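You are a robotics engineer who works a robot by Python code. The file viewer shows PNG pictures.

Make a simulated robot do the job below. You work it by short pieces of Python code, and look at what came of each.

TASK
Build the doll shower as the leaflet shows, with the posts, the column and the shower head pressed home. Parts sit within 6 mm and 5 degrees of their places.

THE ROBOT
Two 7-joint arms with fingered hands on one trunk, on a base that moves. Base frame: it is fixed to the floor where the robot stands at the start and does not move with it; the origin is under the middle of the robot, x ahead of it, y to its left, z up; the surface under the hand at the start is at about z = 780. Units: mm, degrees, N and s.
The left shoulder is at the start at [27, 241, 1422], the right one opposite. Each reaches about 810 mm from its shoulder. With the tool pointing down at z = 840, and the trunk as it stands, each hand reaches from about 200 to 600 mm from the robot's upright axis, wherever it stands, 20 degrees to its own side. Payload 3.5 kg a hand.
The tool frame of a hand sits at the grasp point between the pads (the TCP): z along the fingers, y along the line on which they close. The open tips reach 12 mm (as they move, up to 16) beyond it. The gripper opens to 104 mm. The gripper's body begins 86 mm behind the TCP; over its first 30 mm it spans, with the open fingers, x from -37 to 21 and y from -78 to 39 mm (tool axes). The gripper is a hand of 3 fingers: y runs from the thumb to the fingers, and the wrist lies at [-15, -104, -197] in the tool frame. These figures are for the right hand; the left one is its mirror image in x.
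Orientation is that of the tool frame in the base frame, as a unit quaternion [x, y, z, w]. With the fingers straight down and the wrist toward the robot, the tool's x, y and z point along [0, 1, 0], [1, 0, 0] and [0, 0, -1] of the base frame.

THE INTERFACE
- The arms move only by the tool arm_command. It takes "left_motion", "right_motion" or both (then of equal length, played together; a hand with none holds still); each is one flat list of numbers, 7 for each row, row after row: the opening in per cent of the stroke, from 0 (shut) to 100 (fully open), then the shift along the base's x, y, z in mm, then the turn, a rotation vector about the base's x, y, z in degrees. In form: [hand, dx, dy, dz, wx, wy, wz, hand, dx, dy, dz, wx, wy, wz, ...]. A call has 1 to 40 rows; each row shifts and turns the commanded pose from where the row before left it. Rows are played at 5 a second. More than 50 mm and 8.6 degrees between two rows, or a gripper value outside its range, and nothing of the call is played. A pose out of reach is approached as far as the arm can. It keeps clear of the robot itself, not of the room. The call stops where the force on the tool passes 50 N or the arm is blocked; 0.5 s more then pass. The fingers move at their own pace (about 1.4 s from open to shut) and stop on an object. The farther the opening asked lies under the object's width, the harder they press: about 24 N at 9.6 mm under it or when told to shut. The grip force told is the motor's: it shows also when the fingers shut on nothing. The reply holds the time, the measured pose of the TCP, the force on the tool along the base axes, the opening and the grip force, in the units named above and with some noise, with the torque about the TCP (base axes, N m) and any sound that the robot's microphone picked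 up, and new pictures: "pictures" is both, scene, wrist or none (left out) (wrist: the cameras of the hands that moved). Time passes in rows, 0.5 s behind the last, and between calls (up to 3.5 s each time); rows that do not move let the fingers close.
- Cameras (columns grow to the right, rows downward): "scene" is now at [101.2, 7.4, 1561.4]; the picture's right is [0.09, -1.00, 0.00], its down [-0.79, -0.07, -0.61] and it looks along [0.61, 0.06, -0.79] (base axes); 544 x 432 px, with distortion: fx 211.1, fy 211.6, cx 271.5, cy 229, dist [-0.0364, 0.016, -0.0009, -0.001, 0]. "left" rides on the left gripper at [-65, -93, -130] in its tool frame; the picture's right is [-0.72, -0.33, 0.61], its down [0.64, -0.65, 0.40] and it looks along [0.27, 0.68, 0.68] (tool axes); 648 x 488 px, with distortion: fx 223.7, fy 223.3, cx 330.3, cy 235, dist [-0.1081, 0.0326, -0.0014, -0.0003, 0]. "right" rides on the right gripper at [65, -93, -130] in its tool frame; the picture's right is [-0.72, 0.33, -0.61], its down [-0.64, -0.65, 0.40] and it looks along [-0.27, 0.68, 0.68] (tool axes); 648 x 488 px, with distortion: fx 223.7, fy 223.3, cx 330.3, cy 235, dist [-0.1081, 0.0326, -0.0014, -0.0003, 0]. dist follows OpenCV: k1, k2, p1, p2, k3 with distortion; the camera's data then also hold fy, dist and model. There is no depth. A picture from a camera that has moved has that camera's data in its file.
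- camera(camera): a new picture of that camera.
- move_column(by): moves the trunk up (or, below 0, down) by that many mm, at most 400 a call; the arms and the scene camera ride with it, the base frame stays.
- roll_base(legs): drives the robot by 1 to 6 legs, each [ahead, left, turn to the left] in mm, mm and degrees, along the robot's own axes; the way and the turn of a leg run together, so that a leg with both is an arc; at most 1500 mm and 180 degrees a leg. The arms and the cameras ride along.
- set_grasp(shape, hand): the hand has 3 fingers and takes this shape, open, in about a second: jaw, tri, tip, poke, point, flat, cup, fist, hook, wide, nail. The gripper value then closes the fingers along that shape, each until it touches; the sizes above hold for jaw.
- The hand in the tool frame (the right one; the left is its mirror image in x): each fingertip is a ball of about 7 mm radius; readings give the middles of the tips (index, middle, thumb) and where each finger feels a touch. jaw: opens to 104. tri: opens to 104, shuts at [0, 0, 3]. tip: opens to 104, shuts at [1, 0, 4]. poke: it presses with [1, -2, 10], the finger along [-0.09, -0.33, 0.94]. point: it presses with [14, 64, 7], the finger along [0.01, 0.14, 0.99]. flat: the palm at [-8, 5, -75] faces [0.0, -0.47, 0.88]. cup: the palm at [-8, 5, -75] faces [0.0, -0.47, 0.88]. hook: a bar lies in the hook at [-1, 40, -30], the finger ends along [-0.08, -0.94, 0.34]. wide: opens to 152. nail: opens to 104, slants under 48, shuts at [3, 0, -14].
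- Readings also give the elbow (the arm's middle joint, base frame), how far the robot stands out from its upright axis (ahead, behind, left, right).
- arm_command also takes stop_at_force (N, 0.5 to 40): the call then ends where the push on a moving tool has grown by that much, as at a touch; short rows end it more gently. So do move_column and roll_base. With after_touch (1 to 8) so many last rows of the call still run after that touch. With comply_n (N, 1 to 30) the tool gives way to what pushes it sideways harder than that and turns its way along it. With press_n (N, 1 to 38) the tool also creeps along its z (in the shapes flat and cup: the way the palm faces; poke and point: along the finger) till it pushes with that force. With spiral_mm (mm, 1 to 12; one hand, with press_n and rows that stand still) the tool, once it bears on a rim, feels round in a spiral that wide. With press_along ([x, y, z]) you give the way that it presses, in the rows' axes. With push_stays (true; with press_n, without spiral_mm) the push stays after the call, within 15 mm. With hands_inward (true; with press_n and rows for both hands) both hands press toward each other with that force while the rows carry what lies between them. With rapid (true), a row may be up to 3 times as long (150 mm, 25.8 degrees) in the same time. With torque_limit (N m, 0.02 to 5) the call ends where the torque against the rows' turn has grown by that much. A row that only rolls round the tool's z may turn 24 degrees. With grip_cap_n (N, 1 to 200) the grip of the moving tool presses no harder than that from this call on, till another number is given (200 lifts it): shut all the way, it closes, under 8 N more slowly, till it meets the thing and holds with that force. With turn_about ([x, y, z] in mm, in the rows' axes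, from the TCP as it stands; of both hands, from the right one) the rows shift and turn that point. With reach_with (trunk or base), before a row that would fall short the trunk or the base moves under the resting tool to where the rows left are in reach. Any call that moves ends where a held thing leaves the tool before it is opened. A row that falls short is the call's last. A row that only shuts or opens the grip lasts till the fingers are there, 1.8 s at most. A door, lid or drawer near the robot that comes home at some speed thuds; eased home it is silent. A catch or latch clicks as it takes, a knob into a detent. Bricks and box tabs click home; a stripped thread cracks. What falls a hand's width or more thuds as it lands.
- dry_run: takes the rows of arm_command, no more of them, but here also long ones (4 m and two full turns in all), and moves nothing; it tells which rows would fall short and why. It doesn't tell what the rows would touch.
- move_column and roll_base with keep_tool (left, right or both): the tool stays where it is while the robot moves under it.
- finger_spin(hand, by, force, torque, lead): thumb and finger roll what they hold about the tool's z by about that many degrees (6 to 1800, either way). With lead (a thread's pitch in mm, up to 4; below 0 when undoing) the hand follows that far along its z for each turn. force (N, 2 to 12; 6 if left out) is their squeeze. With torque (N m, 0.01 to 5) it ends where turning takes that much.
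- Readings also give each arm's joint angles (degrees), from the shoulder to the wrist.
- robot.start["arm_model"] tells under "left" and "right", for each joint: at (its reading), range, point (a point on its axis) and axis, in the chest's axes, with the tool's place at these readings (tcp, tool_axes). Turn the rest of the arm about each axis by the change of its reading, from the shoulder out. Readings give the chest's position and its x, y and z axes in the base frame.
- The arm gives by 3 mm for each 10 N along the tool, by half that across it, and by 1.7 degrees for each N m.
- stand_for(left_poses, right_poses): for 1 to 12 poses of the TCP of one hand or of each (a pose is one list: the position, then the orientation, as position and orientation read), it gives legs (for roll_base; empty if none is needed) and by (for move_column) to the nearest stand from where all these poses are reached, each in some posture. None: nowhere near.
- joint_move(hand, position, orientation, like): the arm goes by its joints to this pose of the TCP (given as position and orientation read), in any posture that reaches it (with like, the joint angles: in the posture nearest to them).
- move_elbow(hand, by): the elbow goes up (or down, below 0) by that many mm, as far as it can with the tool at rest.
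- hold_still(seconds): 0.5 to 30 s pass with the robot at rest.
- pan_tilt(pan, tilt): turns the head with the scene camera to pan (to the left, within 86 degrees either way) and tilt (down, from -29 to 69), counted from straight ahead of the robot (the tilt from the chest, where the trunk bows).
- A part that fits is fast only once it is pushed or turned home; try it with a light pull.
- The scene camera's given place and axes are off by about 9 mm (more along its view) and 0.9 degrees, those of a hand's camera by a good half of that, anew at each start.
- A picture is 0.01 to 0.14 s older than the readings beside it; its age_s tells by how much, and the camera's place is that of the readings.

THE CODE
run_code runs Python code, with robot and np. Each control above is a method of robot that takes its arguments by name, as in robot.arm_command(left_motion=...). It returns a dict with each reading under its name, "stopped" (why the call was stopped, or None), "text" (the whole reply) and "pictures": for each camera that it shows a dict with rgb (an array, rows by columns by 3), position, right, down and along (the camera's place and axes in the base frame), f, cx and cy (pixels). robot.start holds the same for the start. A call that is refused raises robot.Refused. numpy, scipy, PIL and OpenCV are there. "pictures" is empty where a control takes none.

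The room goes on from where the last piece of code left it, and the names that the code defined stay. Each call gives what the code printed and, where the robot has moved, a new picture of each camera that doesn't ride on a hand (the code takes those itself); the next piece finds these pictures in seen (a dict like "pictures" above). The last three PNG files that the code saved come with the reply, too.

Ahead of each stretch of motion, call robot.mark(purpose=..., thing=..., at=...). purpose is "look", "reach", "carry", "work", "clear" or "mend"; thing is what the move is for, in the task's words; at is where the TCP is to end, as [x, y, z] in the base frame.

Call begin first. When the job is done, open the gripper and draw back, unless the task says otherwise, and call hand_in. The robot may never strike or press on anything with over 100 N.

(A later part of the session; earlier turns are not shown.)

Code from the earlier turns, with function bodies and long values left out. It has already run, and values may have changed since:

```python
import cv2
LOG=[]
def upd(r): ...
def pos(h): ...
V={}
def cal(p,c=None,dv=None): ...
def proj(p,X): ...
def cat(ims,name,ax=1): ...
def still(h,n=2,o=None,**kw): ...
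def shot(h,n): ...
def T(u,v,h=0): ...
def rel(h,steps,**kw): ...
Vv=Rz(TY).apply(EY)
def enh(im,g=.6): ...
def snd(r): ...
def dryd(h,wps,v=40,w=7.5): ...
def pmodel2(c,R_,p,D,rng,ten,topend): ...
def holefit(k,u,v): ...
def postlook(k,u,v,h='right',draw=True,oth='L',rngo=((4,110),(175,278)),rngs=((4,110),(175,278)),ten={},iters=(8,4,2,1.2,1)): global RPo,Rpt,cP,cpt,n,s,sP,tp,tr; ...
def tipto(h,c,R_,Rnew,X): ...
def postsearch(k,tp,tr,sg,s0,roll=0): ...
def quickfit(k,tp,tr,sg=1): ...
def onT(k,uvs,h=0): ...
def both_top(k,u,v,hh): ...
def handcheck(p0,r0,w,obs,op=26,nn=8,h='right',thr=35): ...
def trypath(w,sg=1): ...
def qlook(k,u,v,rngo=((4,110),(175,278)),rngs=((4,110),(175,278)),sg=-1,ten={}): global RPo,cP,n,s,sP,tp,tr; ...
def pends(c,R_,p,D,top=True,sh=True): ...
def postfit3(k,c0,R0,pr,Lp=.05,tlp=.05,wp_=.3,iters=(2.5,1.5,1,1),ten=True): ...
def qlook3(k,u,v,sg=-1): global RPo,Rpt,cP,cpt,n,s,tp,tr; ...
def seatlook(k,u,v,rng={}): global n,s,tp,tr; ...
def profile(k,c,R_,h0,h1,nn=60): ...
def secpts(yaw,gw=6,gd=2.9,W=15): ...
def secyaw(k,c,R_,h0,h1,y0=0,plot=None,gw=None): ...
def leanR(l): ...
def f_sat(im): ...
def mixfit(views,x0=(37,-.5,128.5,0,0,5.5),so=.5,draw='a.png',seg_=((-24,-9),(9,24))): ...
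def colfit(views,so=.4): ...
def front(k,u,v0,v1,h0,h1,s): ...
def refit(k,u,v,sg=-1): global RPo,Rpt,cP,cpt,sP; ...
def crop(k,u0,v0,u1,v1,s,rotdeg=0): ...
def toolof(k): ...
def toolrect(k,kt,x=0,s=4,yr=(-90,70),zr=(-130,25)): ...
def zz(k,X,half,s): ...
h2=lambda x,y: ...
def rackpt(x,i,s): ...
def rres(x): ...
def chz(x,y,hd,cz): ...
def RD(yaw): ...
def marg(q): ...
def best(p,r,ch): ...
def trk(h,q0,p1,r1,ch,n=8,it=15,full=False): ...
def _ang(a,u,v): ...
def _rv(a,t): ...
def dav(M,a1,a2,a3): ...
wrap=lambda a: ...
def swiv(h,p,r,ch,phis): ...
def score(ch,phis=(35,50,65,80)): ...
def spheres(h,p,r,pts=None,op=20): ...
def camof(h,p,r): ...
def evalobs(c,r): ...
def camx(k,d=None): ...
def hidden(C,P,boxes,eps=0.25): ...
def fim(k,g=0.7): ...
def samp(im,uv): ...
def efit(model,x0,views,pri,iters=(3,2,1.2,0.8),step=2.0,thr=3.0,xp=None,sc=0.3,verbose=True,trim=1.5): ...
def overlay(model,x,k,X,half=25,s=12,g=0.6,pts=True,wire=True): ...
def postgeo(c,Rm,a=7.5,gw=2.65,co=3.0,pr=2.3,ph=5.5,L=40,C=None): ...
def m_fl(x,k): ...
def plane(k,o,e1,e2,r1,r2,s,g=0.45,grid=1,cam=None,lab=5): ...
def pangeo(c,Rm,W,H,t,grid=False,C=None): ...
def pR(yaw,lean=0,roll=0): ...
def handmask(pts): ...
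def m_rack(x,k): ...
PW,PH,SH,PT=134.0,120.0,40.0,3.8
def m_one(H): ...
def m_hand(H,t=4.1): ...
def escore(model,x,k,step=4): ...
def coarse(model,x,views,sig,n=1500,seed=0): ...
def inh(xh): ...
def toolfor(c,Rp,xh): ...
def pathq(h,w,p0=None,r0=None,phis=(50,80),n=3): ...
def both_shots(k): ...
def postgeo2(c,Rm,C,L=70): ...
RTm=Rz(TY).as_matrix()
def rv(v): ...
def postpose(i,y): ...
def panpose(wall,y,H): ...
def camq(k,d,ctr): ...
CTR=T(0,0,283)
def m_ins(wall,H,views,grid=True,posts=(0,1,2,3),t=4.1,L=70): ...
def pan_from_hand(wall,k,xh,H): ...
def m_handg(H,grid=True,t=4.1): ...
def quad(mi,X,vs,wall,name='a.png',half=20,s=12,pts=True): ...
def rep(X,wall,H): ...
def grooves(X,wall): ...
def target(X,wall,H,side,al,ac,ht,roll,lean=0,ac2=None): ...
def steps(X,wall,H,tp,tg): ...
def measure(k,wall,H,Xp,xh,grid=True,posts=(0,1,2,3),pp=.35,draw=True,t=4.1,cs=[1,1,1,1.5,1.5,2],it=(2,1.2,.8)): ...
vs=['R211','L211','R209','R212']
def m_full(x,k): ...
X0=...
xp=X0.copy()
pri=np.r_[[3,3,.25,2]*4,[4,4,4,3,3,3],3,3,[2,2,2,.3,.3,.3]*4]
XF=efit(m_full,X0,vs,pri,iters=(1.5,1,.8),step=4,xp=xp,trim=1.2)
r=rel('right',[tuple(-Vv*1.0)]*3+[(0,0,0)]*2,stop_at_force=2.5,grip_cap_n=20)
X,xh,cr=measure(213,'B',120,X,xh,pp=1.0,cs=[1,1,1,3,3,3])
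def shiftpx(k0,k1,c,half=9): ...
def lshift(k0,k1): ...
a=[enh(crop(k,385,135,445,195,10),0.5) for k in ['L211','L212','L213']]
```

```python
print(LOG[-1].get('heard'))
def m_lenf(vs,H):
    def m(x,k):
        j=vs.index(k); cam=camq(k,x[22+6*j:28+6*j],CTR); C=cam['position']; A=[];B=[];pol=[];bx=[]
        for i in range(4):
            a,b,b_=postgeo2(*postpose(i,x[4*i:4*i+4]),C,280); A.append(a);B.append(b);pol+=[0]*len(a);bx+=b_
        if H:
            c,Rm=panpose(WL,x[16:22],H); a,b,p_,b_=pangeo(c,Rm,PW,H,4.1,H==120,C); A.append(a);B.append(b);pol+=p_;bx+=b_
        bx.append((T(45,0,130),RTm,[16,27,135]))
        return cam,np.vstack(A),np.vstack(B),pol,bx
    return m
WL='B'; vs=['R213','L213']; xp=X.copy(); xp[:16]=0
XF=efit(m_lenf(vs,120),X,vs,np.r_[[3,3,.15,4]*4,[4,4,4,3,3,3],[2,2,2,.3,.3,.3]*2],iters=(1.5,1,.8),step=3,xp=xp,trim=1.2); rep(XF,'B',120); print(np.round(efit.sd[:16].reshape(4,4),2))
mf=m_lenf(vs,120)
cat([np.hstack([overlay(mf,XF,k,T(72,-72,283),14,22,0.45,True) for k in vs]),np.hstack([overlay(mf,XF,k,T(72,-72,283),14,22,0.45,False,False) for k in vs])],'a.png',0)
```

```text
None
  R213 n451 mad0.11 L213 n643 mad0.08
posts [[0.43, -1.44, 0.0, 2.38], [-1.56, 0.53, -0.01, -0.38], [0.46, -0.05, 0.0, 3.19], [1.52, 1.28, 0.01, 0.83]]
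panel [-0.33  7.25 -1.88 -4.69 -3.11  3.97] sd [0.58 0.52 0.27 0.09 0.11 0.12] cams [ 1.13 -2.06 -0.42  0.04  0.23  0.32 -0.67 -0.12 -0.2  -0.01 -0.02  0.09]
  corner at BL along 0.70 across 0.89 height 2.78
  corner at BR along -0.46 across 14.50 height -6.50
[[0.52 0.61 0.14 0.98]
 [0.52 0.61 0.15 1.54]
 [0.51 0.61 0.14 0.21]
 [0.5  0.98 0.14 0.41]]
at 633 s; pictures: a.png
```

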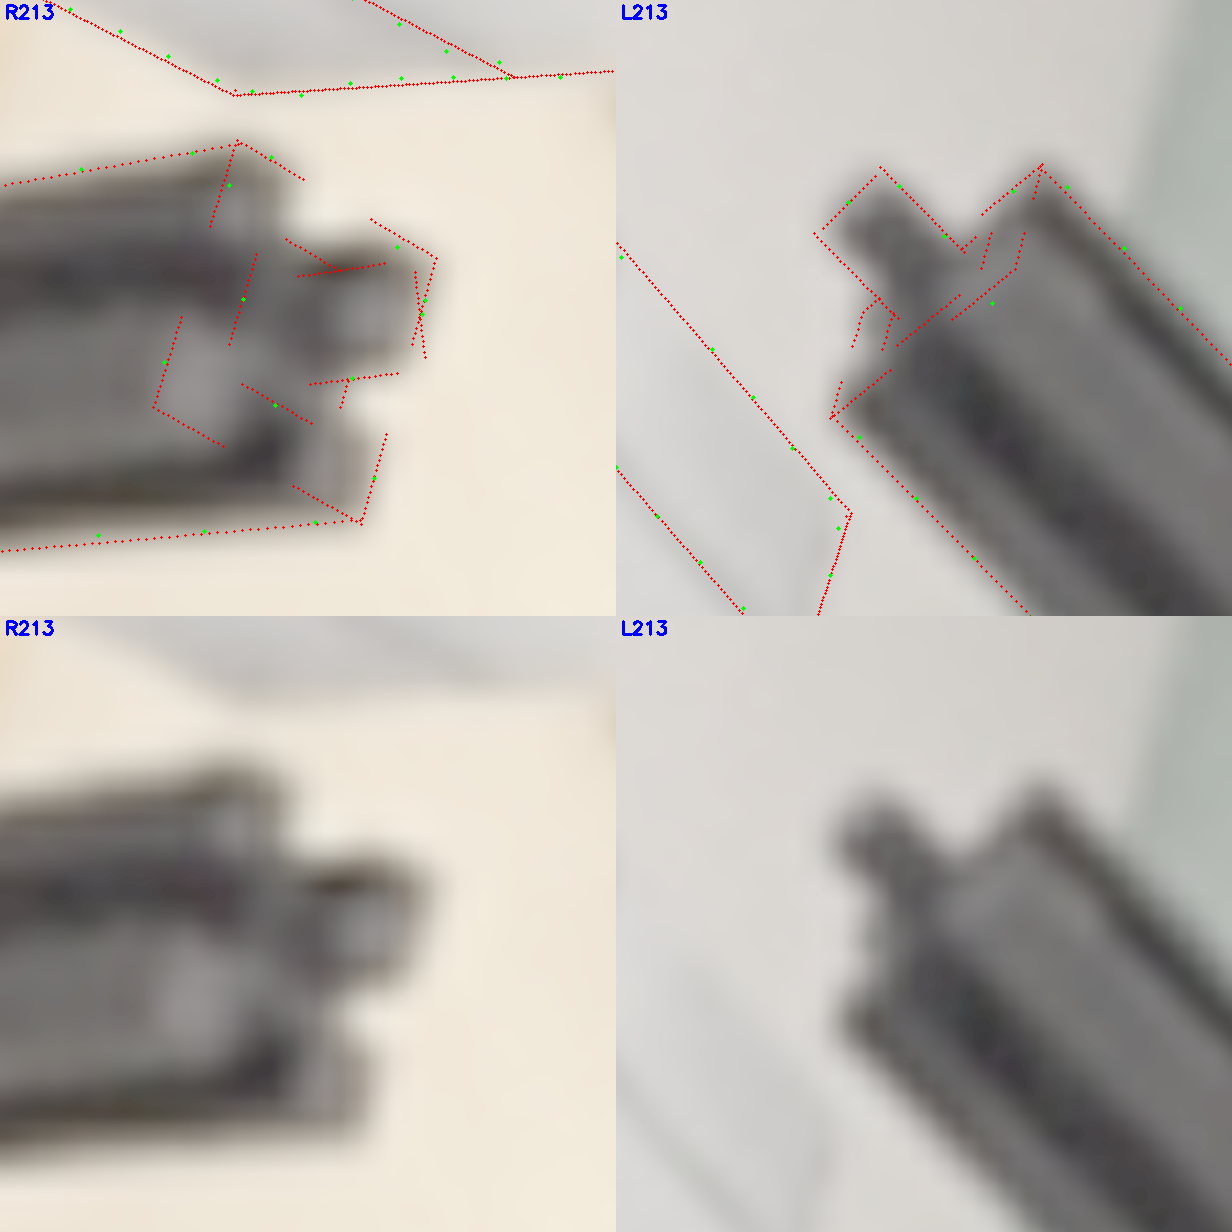

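```python
X[:16]=(X[:16]+XF[:16])/2; X[3]=.5
robot.mark(purpose='mend',thing='tile panel',at=list(map(float,pos('right')+[0,0,9])))
c,Rm=panpose('B',X[16:22],120)
S_=steps(X,'B',120,toolof('R213')[0],[((c+[0,0,10],Rm),2),(target(X,'B',120,-1,0.4,0,3.0,4.0),4)])
print(np.round(S_,2))
r=rel('right',S_,stop_at_force=2.5); both_shots(214)
X,xh,cr=measure(214,'B',120,X,xh,pp=.35)
```

```text
[[ 0.    0.    5.   -0.   -0.    0.  ]
 [ 0.    0.    5.    0.    0.    0.  ]
 [-0.01  0.43 -0.05 -0.11  0.76 -1.37]
 [ 0.    0.38 -0.08 -0.11  0.76 -1.37]
 [ 0.01  0.34 -0.1  -0.11  0.76 -1.37]
 [ 0.02  0.29 -0.13 -0.11  0.76 -1.37]]
t 634.4 stopped None
right [ 625.5  449.2 1211.2] rv [-0.97 -0.49 -2.75] F [0.0, -0.8, 0.0] M [0.03, -0.01, 0.03] w 0.0 gf 19.8 J [90.0, -7.2, -86.2, 65.1, 50.0, -100.3, 97.0]
  touch right [[5.3, 0.4, 4.1], [-10.9, 0.5, 3.0], [0.5, -4.1, 2.8]] tips [[4.7, 4.1, 4.2], [-9.1, 6.0, 3.1], [-1.4, -9.0, 3.6]]
in hand [-26.07   0.52  -3.64  -5.68   0.82   4.13]
  R214 n546 mad0.09 L214 n827 mad0.08
posts [[0.71, -1.28, 0.11, 0.45], [-1.63, 0.59, 0.0, -0.47], [0.43, -0.08, -0.13, 3.32], [1.56, 1.26, 0.04, 1.16]]
panel [-1.34 -1.53  8.3   2.72  0.61  3.06] sd [0.26 0.19 0.18 0.08 0.07 0.08] cams [ 1.36 -1.52  0.34  0.07  0.24  0.28 -0.58  0.23 -0.19  0.04  0.04  0.11]
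  corner at BL along -0.23 across 0.94 height 11.80
  corner at BR along -1.75 across -3.15 height 4.73
at 634 s; pictures: scene, a.png
```

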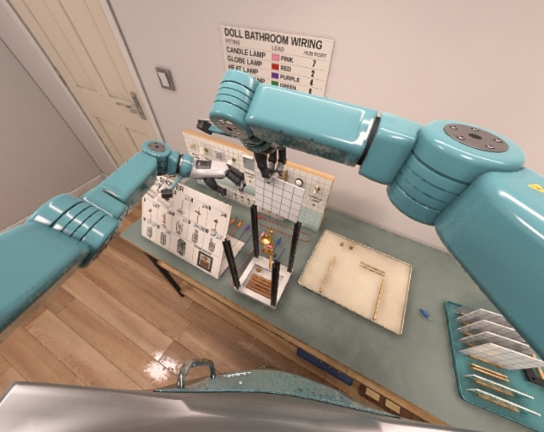

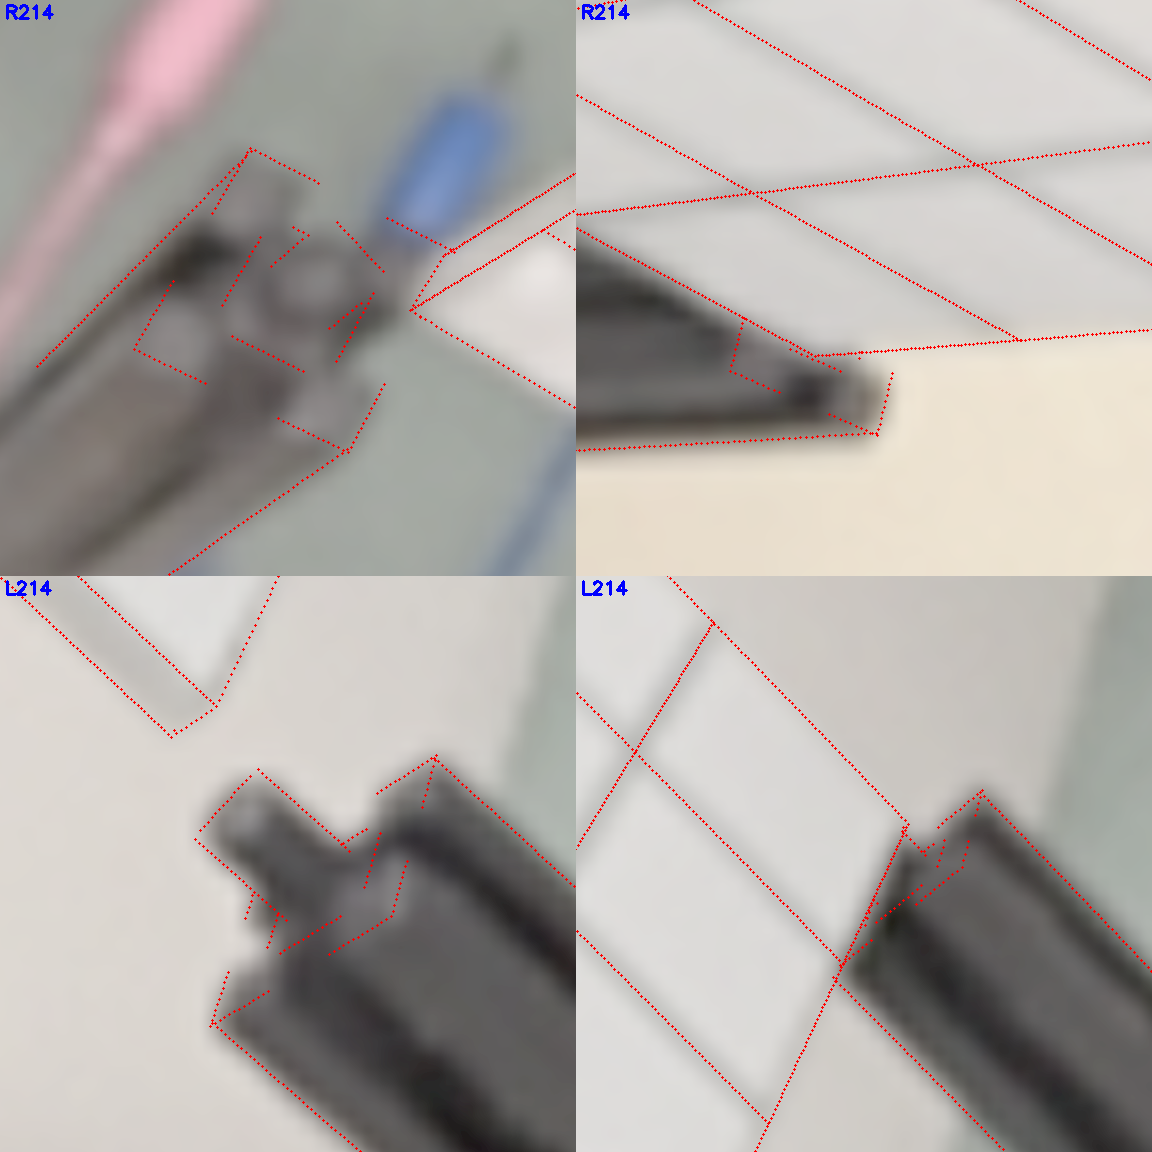

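```python
S_=steps(X,'B',120,toolof('R214')[0],[(target(X,'B',120,-1,0.5,0,2.0,4.0,0.3),3)])
print(np.round(S_,2))
r=rel('right',S_,stop_at_force=2.5); both_shots(215)
X,xh,cr=measure(215,'B',120,X,xh,pp=.35)
```

```text
[[-0.07  0.14 -0.43  0.32 -0.08  0.57]
 [-0.06  0.14 -0.44  0.32 -0.08  0.57]
 [-0.06  0.14 -0.44  0.32 -0.08  0.57]]
t 635.3 stopped None
right [ 623.1  448.  1210.3] rv [ 0.   -0.49 -0.97] F [0.4, -0.4, -0.4] M [0.06, -0.01, 0.04] w 0.0 gf 19.8 J [91.0, -5.8, -87.6, 67.7, 51.4, -98.5, 97.8]
  touch right [[5.6, 0.4, 3.8], [-10.2, 1.2, 3.4], [0.1, -4.2, 4.0]] tips [[4.7, 4.1, 4.2], [-9.1, 6.0, 3.1], [0.1, -8.7, 2.9]]
in hand [-25.76   0.09  -3.71  -4.66   0.64   3.8 ]
  R215 n548 mad0.09 L215 n835 mad0.08
posts [[0.7, -1.24, 0.11, 0.48], [-1.6, 0.6, -0.0, -0.51], [0.47, -0.56, -0.15, 3.53], [1.52, 1.56, 0.06, 1.09]]
panel [ 0.82 -1.86  6.32  1.84  0.29  3.79] sd [0.26 0.19 0.17 0.08 0.07 0.08] cams [ 1.83 -1.51 -0.56  0.02  0.09  0.36 -0.6   0.25 -0.16  0.01  0.04  0.07]
  corner at BL along 1.88 across -0.43 height 10.65
  corner at BR along 0.40 across -2.47 height 1.90
at 635 s; pictures: scene, a.png
```

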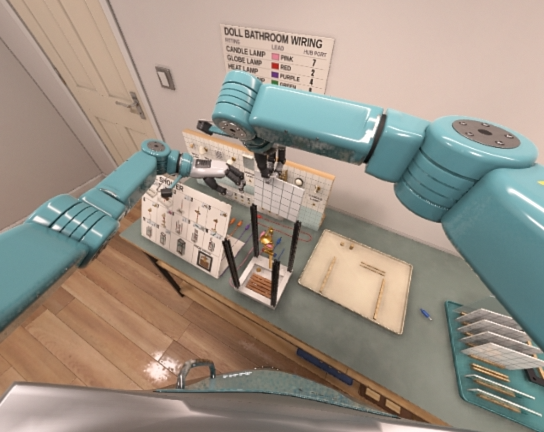

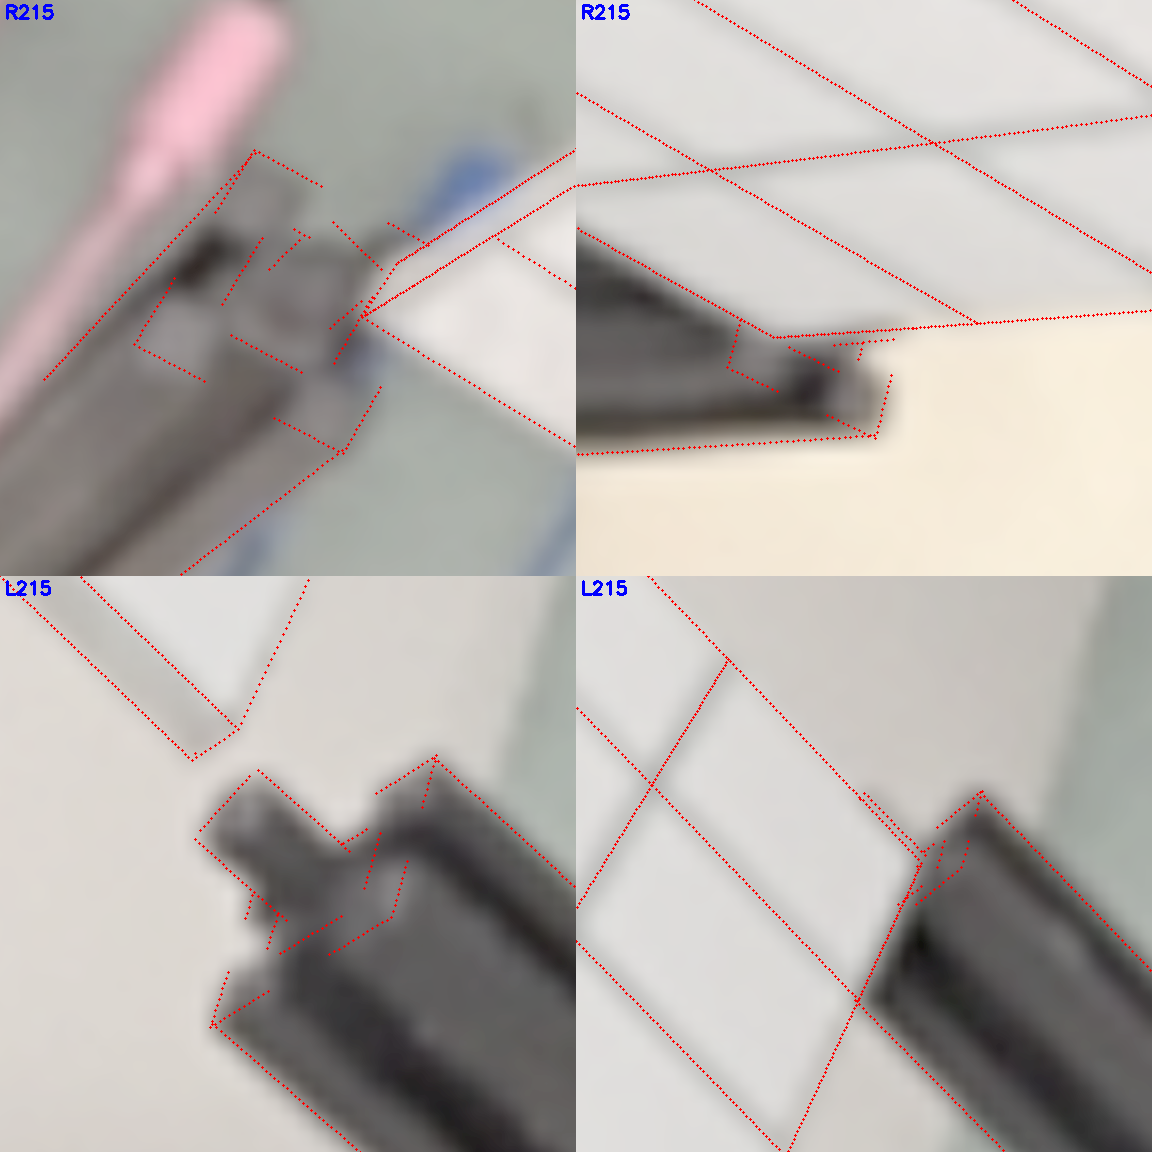

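```python
mh=m_handg(120)
for j in range(3):
    r=robot.hold_still(seconds=0.6); upd(r); k='R215_%d'%j; shot('right',k)
    xh=efit(mh,coarse(mh,xh,[k],[1,1,1,2,2,2],300),[k],[3]*6,iters=(1.5,1,.8),step=3,verbose=False); print(r['clock'],np.round(xh,2),r['right_fingertips'],r['right_finger_force'],r.get('right_mean force'))
```

```text
635.9 [-25.78   0.14  -3.69  -4.64   0.66   3.82] [[4.7, 4.1, 4.2], [-9.1, 6.0, 3.1], [-0.2, -7.8, 3.2]] 19.8 [0.2, 0.06, -0.69]
636.5 [-25.78   0.15  -3.66  -4.63   0.67   3.82] [[4.7, 4.1, 4.2], [-9.1, 6.0, 3.1], [-0.2, -7.8, 3.2]] 20.1 [0.03, -0.01, -0.85]
637.1 [-25.77   0.07  -3.76  -4.62   0.65   3.84] [[4.7, 4.1, 4.2], [-9.1, 6.0, 3.1], [-0.2, -7.8, 3.2]] 20.4 [0.14, -0.1, -0.54]
at 637 s; pictures: scene
```

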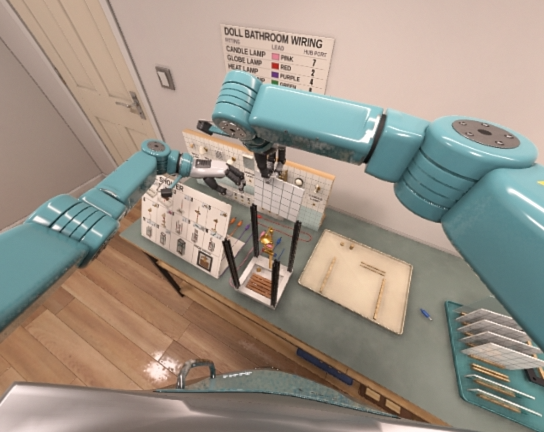

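```python
robot.mark(purpose='carry',thing='tile panel',at=list(map(float,T(72,24,195))))
S_=steps(X,'B',120,toolof('R215')[0],[(target(X,'B',120,-1,0.5,0,1.6,3.8,0.29),2)])
print(np.round(S_,2))
r=rel('right',S_,stop_at_force=2.5); both_shots(216)
X,xh,cr=measure(216,'B',120,X,xh,pp=.25)
```

```text
[[ 0.59  0.12 -0.14  0.01  0.    0.42]
 [ 0.59  0.12 -0.14  0.01  0.    0.42]]
t 638.0 stopped None
right [ 626.7  448.5 1209.5] rv [ 0.   -0.49 -0.16] F [-0.8, -0.7, -0.6] M [0.05, -0.02, 0.01] w 0.0 gf 19.9 J [90.9, -5.4, -87.6, 67.9, 51.3, -97.9, 97.0]
  touch right [[4.8, 0.3, 3.7], [-9.7, 0.4, 3.2], [-0.1, -4.4, 2.9]] tips [[4.7, 4.1, 4.2], [-9.1, 6.0, 3.1], [-0.1, -8.3, 2.9]]
in hand [-25.7    0.08  -3.64  -4.45   0.64   3.77]
  R216 n538 mad0.08 L216 n817 mad0.08
posts [[0.63, -1.22, 0.12, 0.49], [-1.57, 0.54, -0.0, -0.56], [0.47, -0.61, -0.17, 3.54], [1.6, 1.62, 0.07, 1.11]]
panel [0.73 0.39 5.88 1.27 0.3  3.81] sd [0.23 0.16 0.16 0.07 0.07 0.08] cams [-0.18 -1.48 -0.24  0.04  0.26  0.31 -0.56  0.1  -0.1   0.02  0.04  0.09]
  corner at BL along 1.79 across 1.22 height 10.23
  corner at BR along 0.35 across 0.41 height 1.45
at 638 s; pictures: scene, a.png
```

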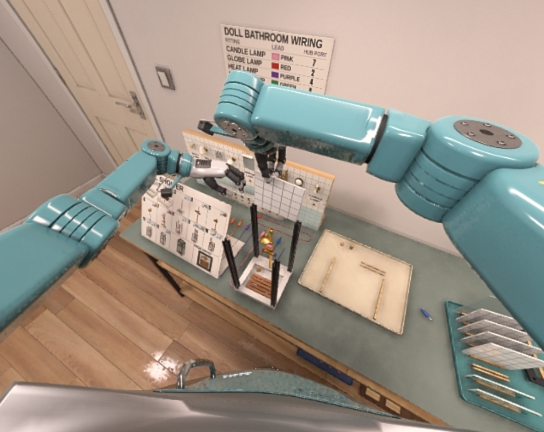

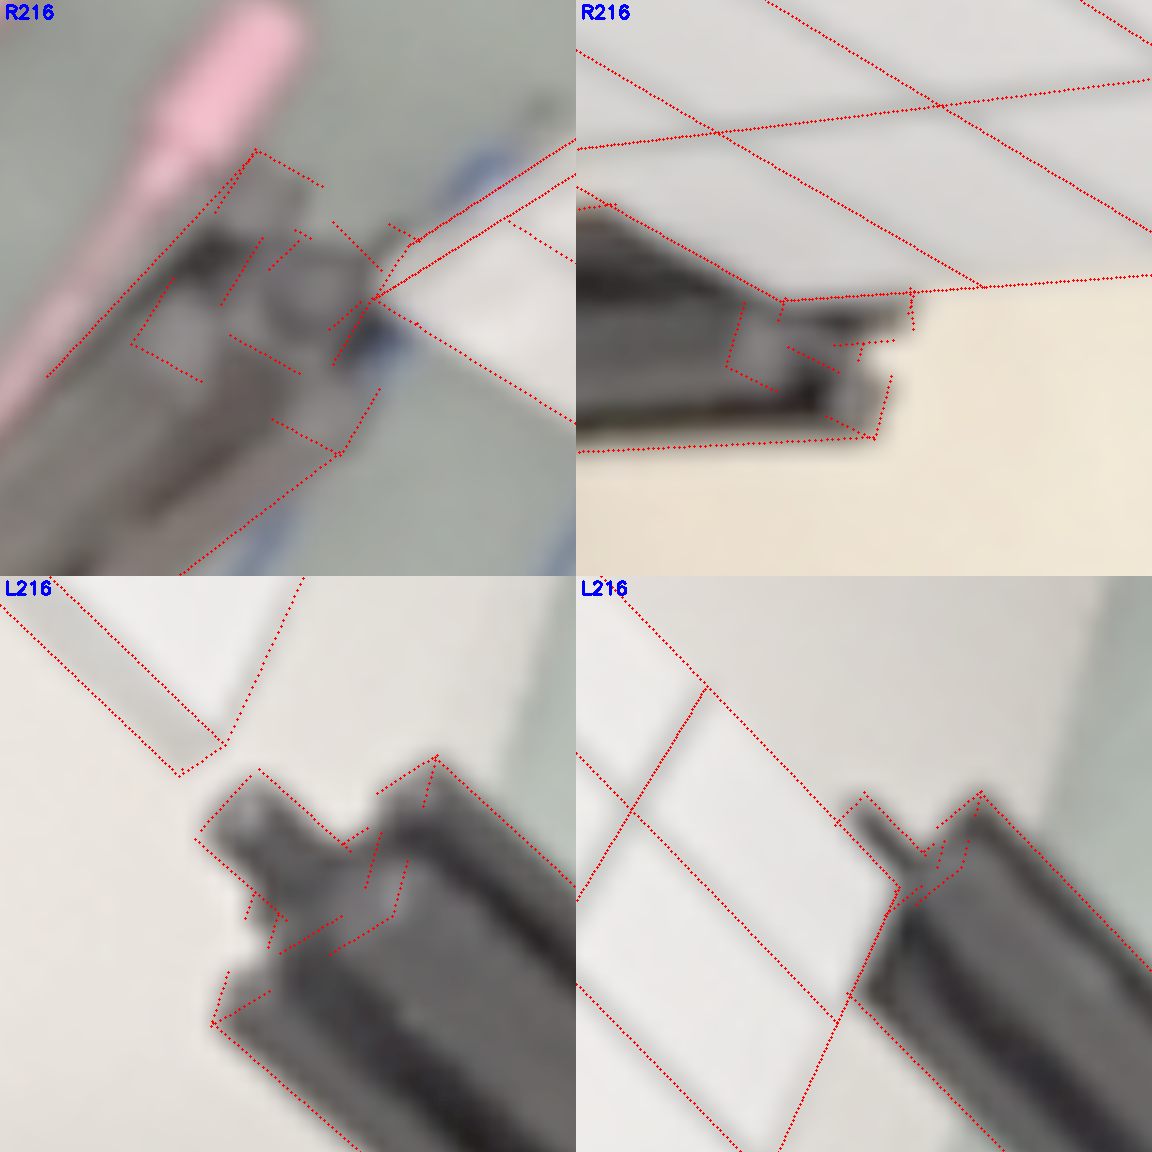

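```python
S_=steps(X,'B',120,toolof('R216')[0],[(target(X,'B',120,-1,0.1,0.05,1.0,3.8,0.3,0.3),1),(target(X,'B',120,-1,0.1,0.05,-3.0,3.8,0.3,0.3),2),(target(X,'B',120,-1,-4.0,0.05,-3.0,3.3,0.3,0.1),3)])
print(np.round(S_,2))
r=rel('right',S_,stop_at_force=2.5); both_shots(217)
X,xh,cr=measure(217,'B',120,X,xh,pp=1.0,cs=[1,1,1,2,2,3]); lshift('L216','L217')
```

```text
[[-0.64 -0.29 -0.46 -0.01  0.    0.21]
 [ 0.    0.   -2.   -0.    0.   -0.  ]
 [ 0.    0.   -2.    0.    0.    0.  ]
 [ 0.07 -1.01 -0.25 -0.17 -0.01  0.03]
 [ 0.07 -1.01 -0.25 -0.17 -0.01  0.03]
 [ 0.06 -1.01 -0.25 -0.17 -0.01  0.03]]
t 639.5 stopped None
right [ 625.3  446.1 1205.1] rv [-0.57 -0.24  0.32] F [0.7, -0.1, 0.3] M [-0.02, 0.0, 0.0] w 0.0 gf 19.6 J [90.4, -4.9, -87.8, 68.8, 51.2, -98.0, 96.6]
  touch right [[5.3, -0.3, 4.1], [-12.1, 1.7, 3.0], [0.2, -3.9, 3.2]] tips [[4.7, 4.1, 4.2], [-12.3, 5.7, 4.1], [-0.1, -8.3, 2.9]]
in hand [-25.07  -1.61  -4.8   -1.04   0.49   1.47]
  R217 n558 mad0.09 L217 n805 mad0.08
posts [[0.08, -0.86, 0.12, 0.6], [-1.65, 0.49, -0.0, -0.55], [0.53, 0.16, -0.15, 3.2], [1.52, 1.08, 0.06, 1.16]]
panel [-7.47 -1.91  1.74  4.08  0.37  1.01] sd [0.44 0.33 0.2  0.1  0.08 0.09] cams [ 1.12 -0.73 -1.23  0.15  0.32  0.28 -0.64 -0.04 -0.43 -0.04 -0.    0.09]
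  corner at BL along -6.80 across 2.73 height 2.82
  corner at BR along -7.78 across -5.09 height 0.57
BL [0.16 0.24]; BR [ 1.7  -1.77]; FL [-0.05  0.01]; FR [-0.02  0.02]; trayBL [0.01 0.02]; head [ 0.02 -0.  ]; bg [-0.03  0.05] [ 0.   -0.01]
at 639 s; pictures: scene, a.png
```

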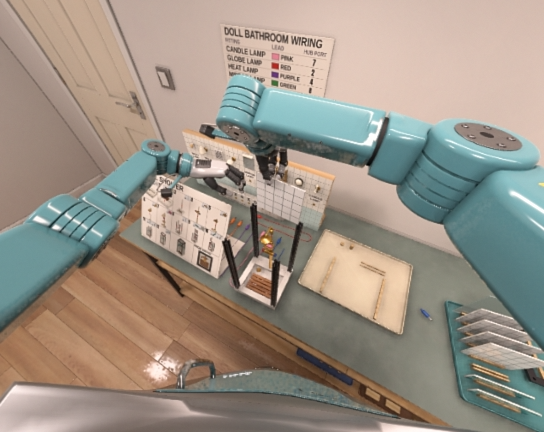

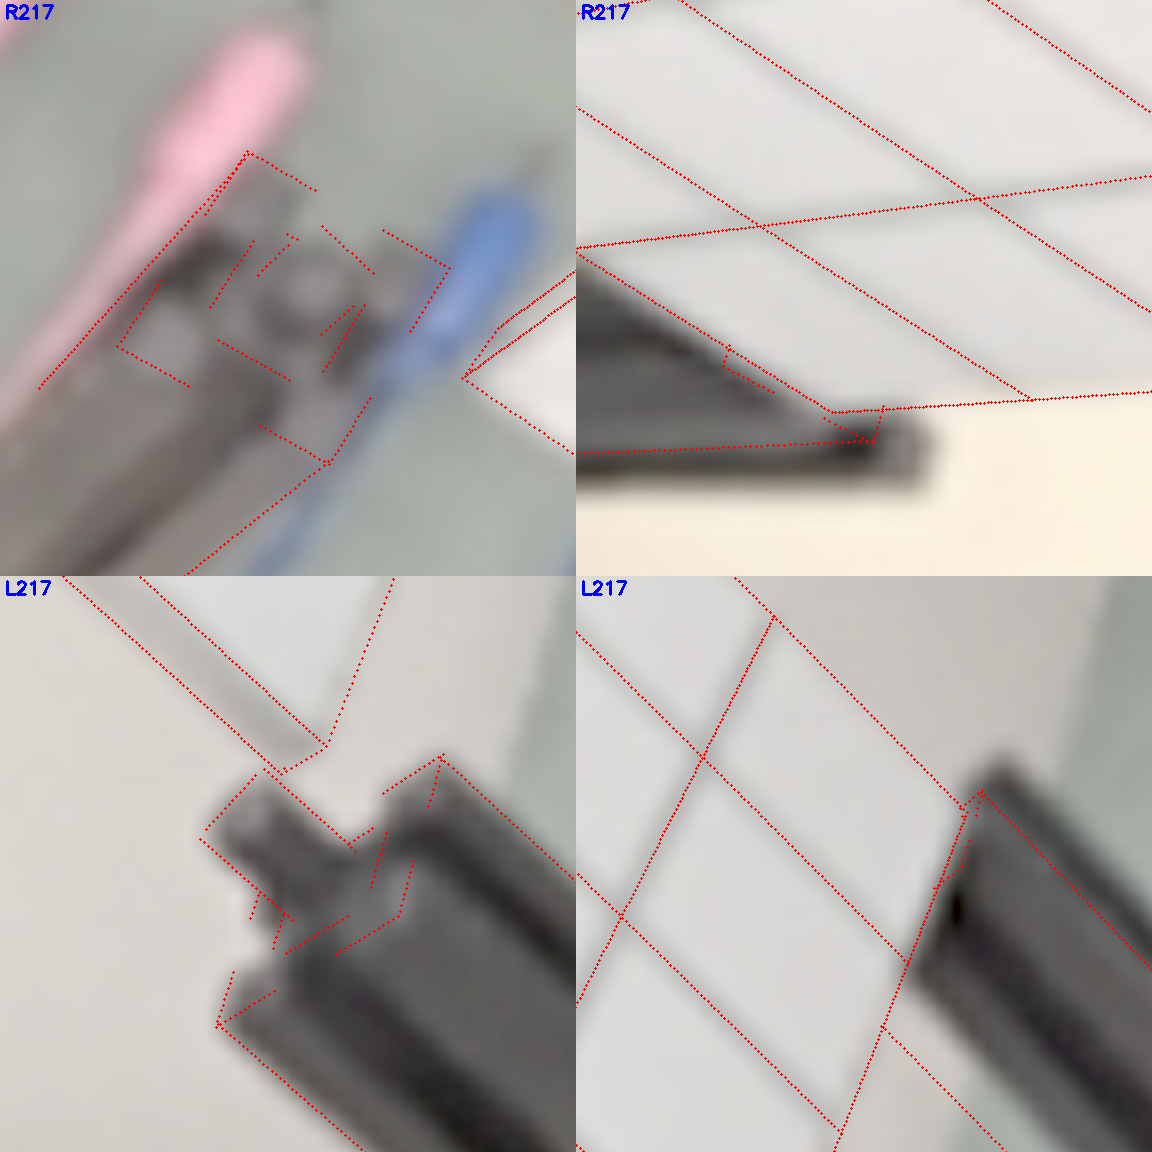

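```python
robot.mark(purpose='mend',thing='tile panel',at=list(map(float,pos('right')+[0,0,12])))
r=rel('right',[tuple(np.r_[Vv*1.0+[0,0,3]]),tuple(np.r_[Vv*2+[0,0,5]]),tuple(np.r_[Vv*2+[0,0,5]])])
r=still('right',6,o=0,grip_cap_n=12); print(r['right_fingertips'])
both_shots(218)
Xs=X.copy(); Xs[4:6]=[-1.6,-1]
X,xh,cr=measure(218,'B',120,Xs,xh,pp=1.5,cs=[1,1.5,1,3,3,3],it=(3.5,2.5,1.5,.8)); lshift('L216','L218')
```

```text
t 640.4 stopped None
right [ 623.5  450.3 1216.1] rv [-0.57 -0.41  0.32] F [0.6, 1.3, -0.3] M [0.02, 0.02, 0.01] w 0.0 gf 20.5 J [91.6, -6.2, -86.9, 66.7, 51.7, -98.5, 95.3]
  touch right [[4.6, -0.6, 4.4], [-12.5, 1.0, 3.3], [0.3, -4.1, 2.4]] tips [[4.7, 4.1, 4.2], [-11.6, 6.1, 2.5], [-0.9, -7.3, 2.5]]
t 641.7 stopped None
right [ 623.7  450.2 1215.9] rv [-0.57 -0.41  0.32] F [-0.4, -0.5, -0.3] M [0.02, 0.0, 0.04] w 0.0 gf 12.1 J [91.5, -6.2, -86.9, 66.7, 51.7, -98.4, 95.4]
  touch right [[6.2, 0.9, 4.1], [-11.2, 1.3, 3.1], [0.6, -4.3, 2.6]] tips [[6.2, 5.4, 4.1], [-11.5, 5.8, 3.2], [1.0, -8.4, 2.3]]
[[6.2, 5.4, 4.1], [-11.5, 5.8, 3.2], [1.0, -8.4, 2.3]]
in hand [-24.86  -0.89  -3.28  -2.05   2.24   4.71]
  R218 n600 mad0.09 L218 n849 mad0.09
posts [[0.59, -0.99, 0.11, 0.53], [-3.26, -2.33, -0.01, -0.34], [0.43, -0.53, -0.18, 3.51], [1.91, 3.38, 0.09, 0.95]]
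panel [ 4.33 -4.13 12.52  3.22  2.07  4.12] sd [0.49 0.38 0.2  0.1  0.08 0.09] cams [ 0.3  -1.89 -0.41  0.1   0.26  0.22 -0.48  0.18 -0.35  0.12  0.06  0.2 ]
  corner at BL along 5.04 across -0.84 height 17.23
  corner at BR along 6.95 across -4.83 height 7.67
BL [0.05 0.03]; BR [ 0.66 -2.28]; FL [-0.02 -0.04]; FR [ 0.03 -0.03]; trayBL [-0.04 -0.11]; head [ 0.04 -0.03]; bg [ 0.04 -0.09] [0.02 0.  ]
at 642 s; pictures: scene, a.png
```

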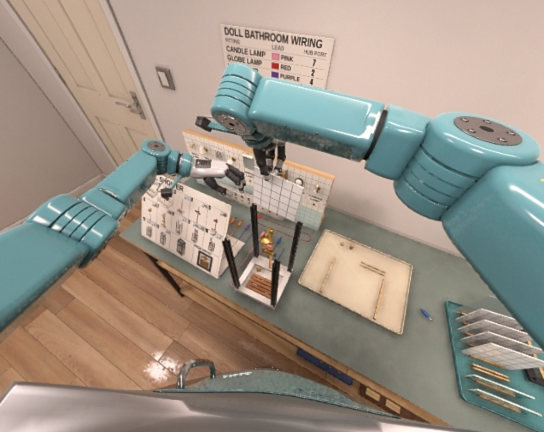

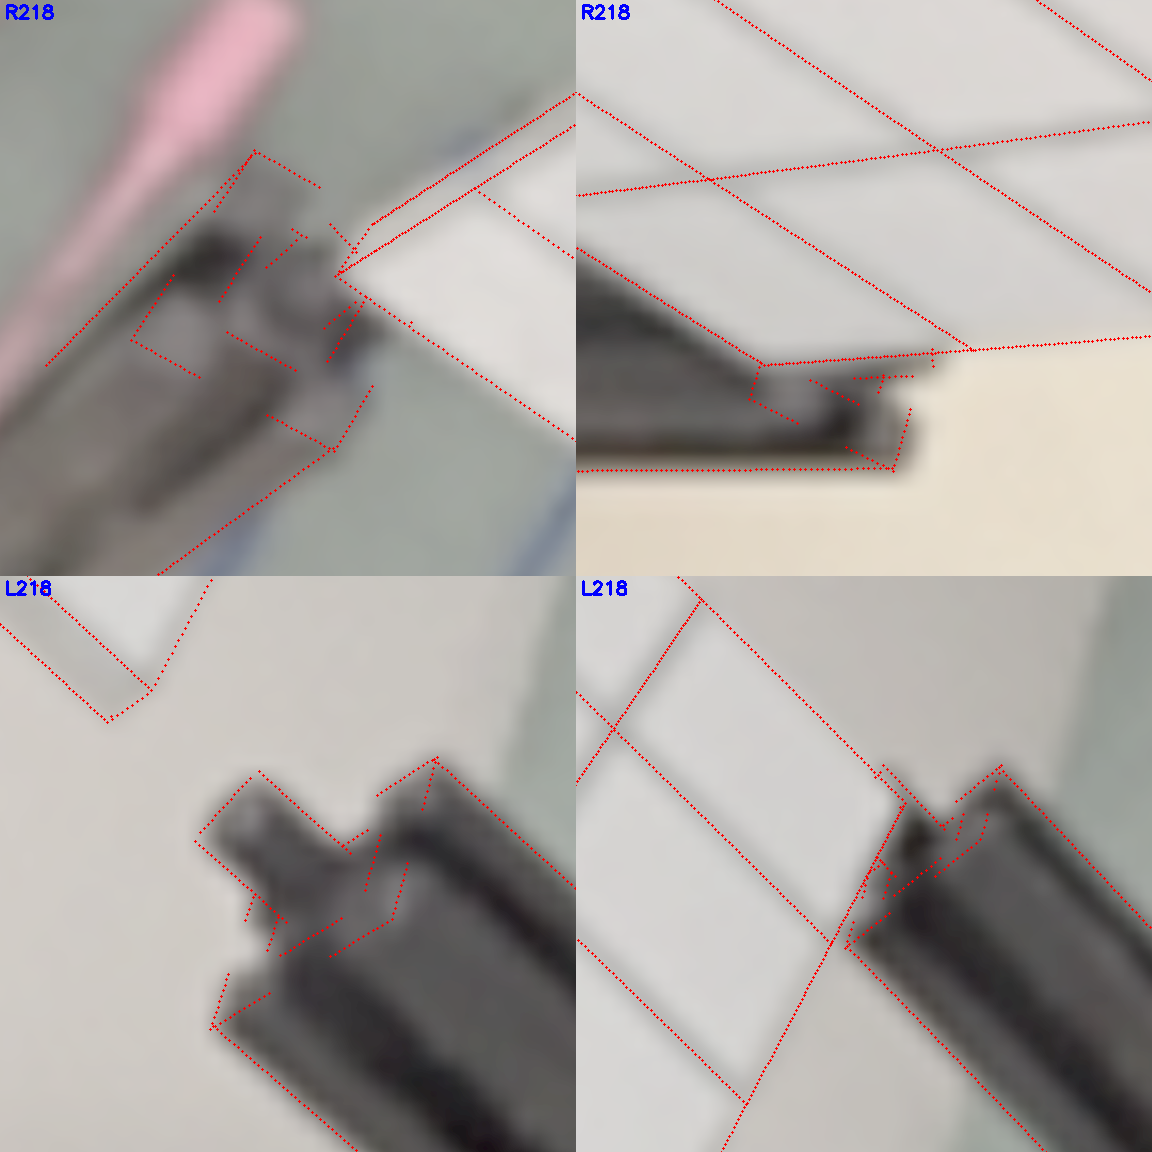

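```python
robot.mark(purpose='carry',thing='tile panel',at=list(map(float,T(72,24,195))))
X[12:14]=[1.55,1.5]
S_=steps(X,'B',120,toolof('R218')[0],[(target(X,'B',120,-1,1.0,0,4.0,2.2,0.3),3),(target(X,'B',120,-1,1.0,0,2.0,2.0,0.3),1)])
print(np.round(S_,2))
r=rel('right',S_,stop_at_force=2.5); both_shots(219)
X,xh,cr=measure(219,'B',120,X,xh,pp=.5)
```

```text
[[-0.32 -0.54 -2.13 -0.6  -0.63  0.54]
 [-0.33 -0.56 -2.16 -0.6  -0.63  0.54]
 [-0.34 -0.57 -2.19 -0.6  -0.63  0.54]
 [-0.03  0.41 -2.31 -0.2  -0.01  0.  ]]
t 643.0 stopped None
right [ 624.2  448.8 1208.1] rv [-2.59 -2.11  1.78] F [-0.4, -0.3, -0.6] M [0.03, 0.04, 0.0] w 0.0 gf 12.2 J [91.1, -6.7, -88.6, 67.2, 50.4, -98.6, 94.6]
  touch right [[5.0, -0.2, 4.6], [-11.0, 1.3, 2.9], [-0.8, -4.7, 2.0]] tips [[5.3, 4.3, 4.3], [-10.9, 5.4, 3.1], [0.2, -8.7, 3.9]]
in hand [-25.63  -1.19  -3.55  -1.23   2.68   4.64]
  R219 n577 mad0.09 L219 n820 mad0.08
posts [[0.45, -1.31, 0.1, 0.49], [-3.39, -2.48, -0.01, -0.09], [0.48, -0.07, -0.17, 3.21], [1.75, 1.52, 0.09, 1.09]]
panel [-2.52 -2.08  5.03  2.5   0.64  2.21] sd [0.32 0.23 0.17 0.09 0.07 0.09] cams [ 0.42 -0.78 -0.51  0.28  0.22  0.4  -0.51 -0.16 -0.37  0.09  0.03  0.19]
  corner at BL along -1.33 across 0.38 height 7.54
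  corner at BR along 0.07 across -1.65 height 2.40
at 643 s; pictures: scene, a.png
```

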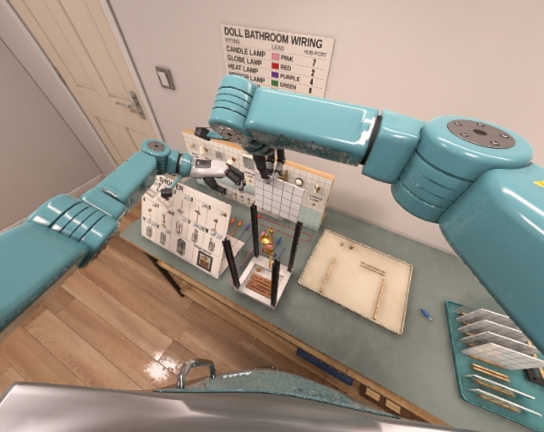

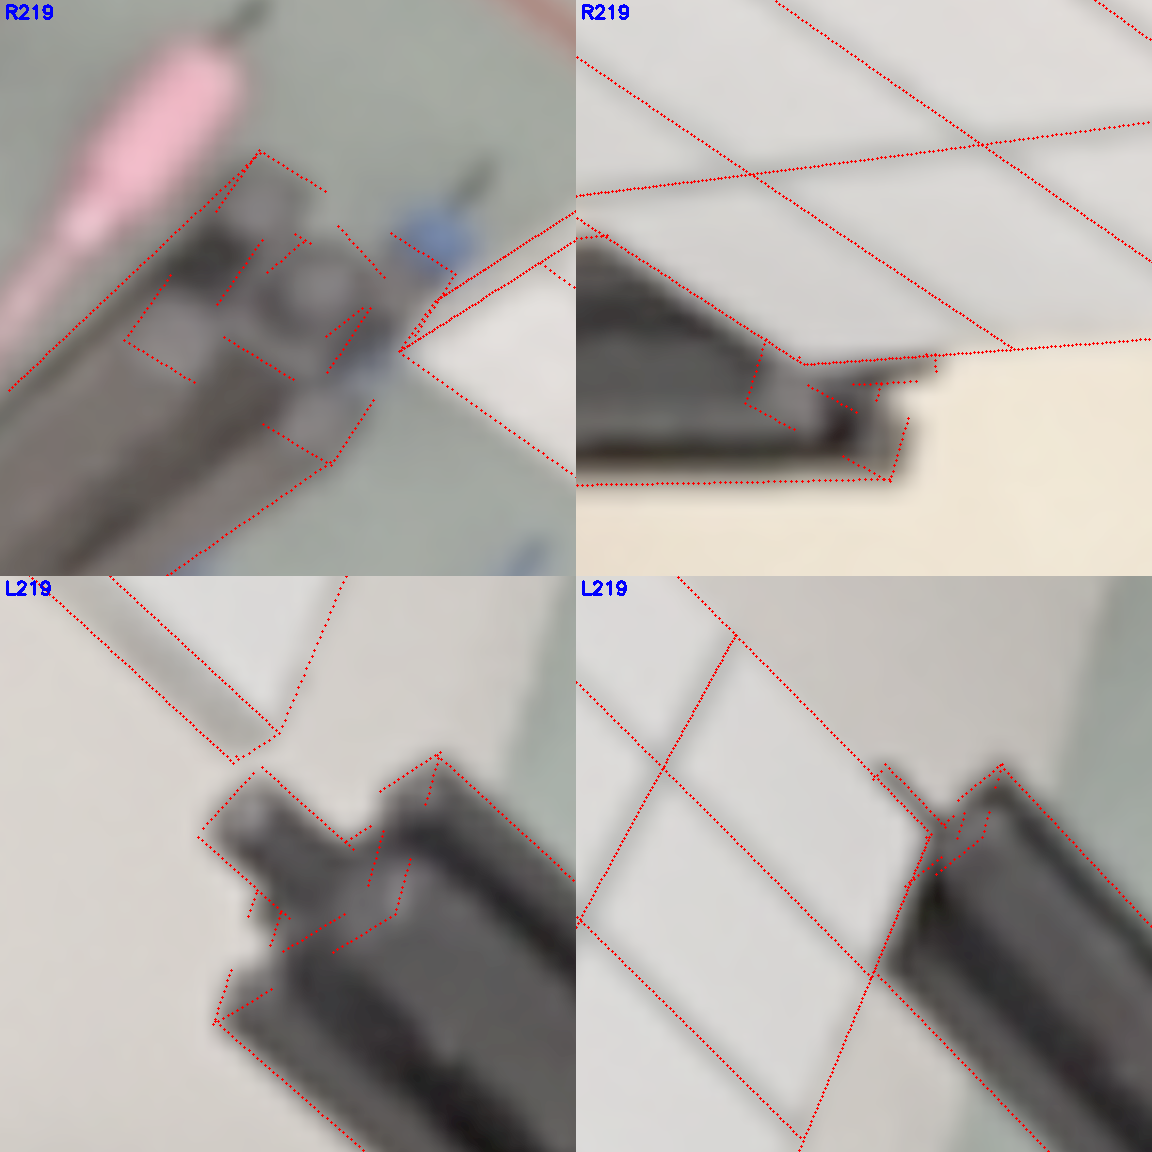

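```python
S_=steps(X,'B',120,toolof('R219')[0],[(target(X,'B',120,-1,0.9,0,1.5,2.2,0.64),2)])
print(np.round(S_,2))
r=rel('right',S_,stop_at_force=2.5); both_shots(220)
X,xh,cr=measure(220,'B',120,X,xh,pp=.25)
```

```text
[[ 0.11  0.49 -0.46 -0.01 -0.    0.43]
 [ 0.11  0.48 -0.46 -0.01 -0.    0.43]]
t 643.7 stopped None
right [ 622.5  450.6 1207.3] rv [-2.35 -2.35  2.67] F [-0.1, 0.7, -0.2] M [0.01, 0.01, -0.05] w 0.0 gf 12.2 J [91.0, -6.5, -88.6, 67.6, 50.3, -98.1, 94.2]
  touch right [[4.8, -0.1, 4.6], [-10.4, 0.8, 2.6], [0.3, -4.0, 3.1]] tips [[5.3, 4.3, 4.3], [-10.9, 5.4, 3.1], [0.2, -8.7, 3.9]]
in hand [-25.65  -1.16  -3.44  -1.22   2.63   4.7 ]
  R220 n593 mad0.09 L220 n824 mad0.07
posts [[0.71, -1.05, 0.12, 0.5], [-3.38, -2.51, -0.01, -0.03], [0.4, -0.39, -0.17, 3.62], [1.59, 1.62, 0.09, 1.16]]
panel [-0.92 -2.62  4.73  1.77  0.72  2.32] sd [0.23 0.15 0.16 0.07 0.07 0.08] cams [ 0.73 -0.73 -1.25  0.26  0.25  0.29 -0.64  0.42 -0.22  0.11  0.04  0.12]
  corner at BL along 0.04 across -1.26 height 7.34
  corner at BR along 1.68 across -1.34 height 1.98
at 644 s; pictures: scene, a.png
```

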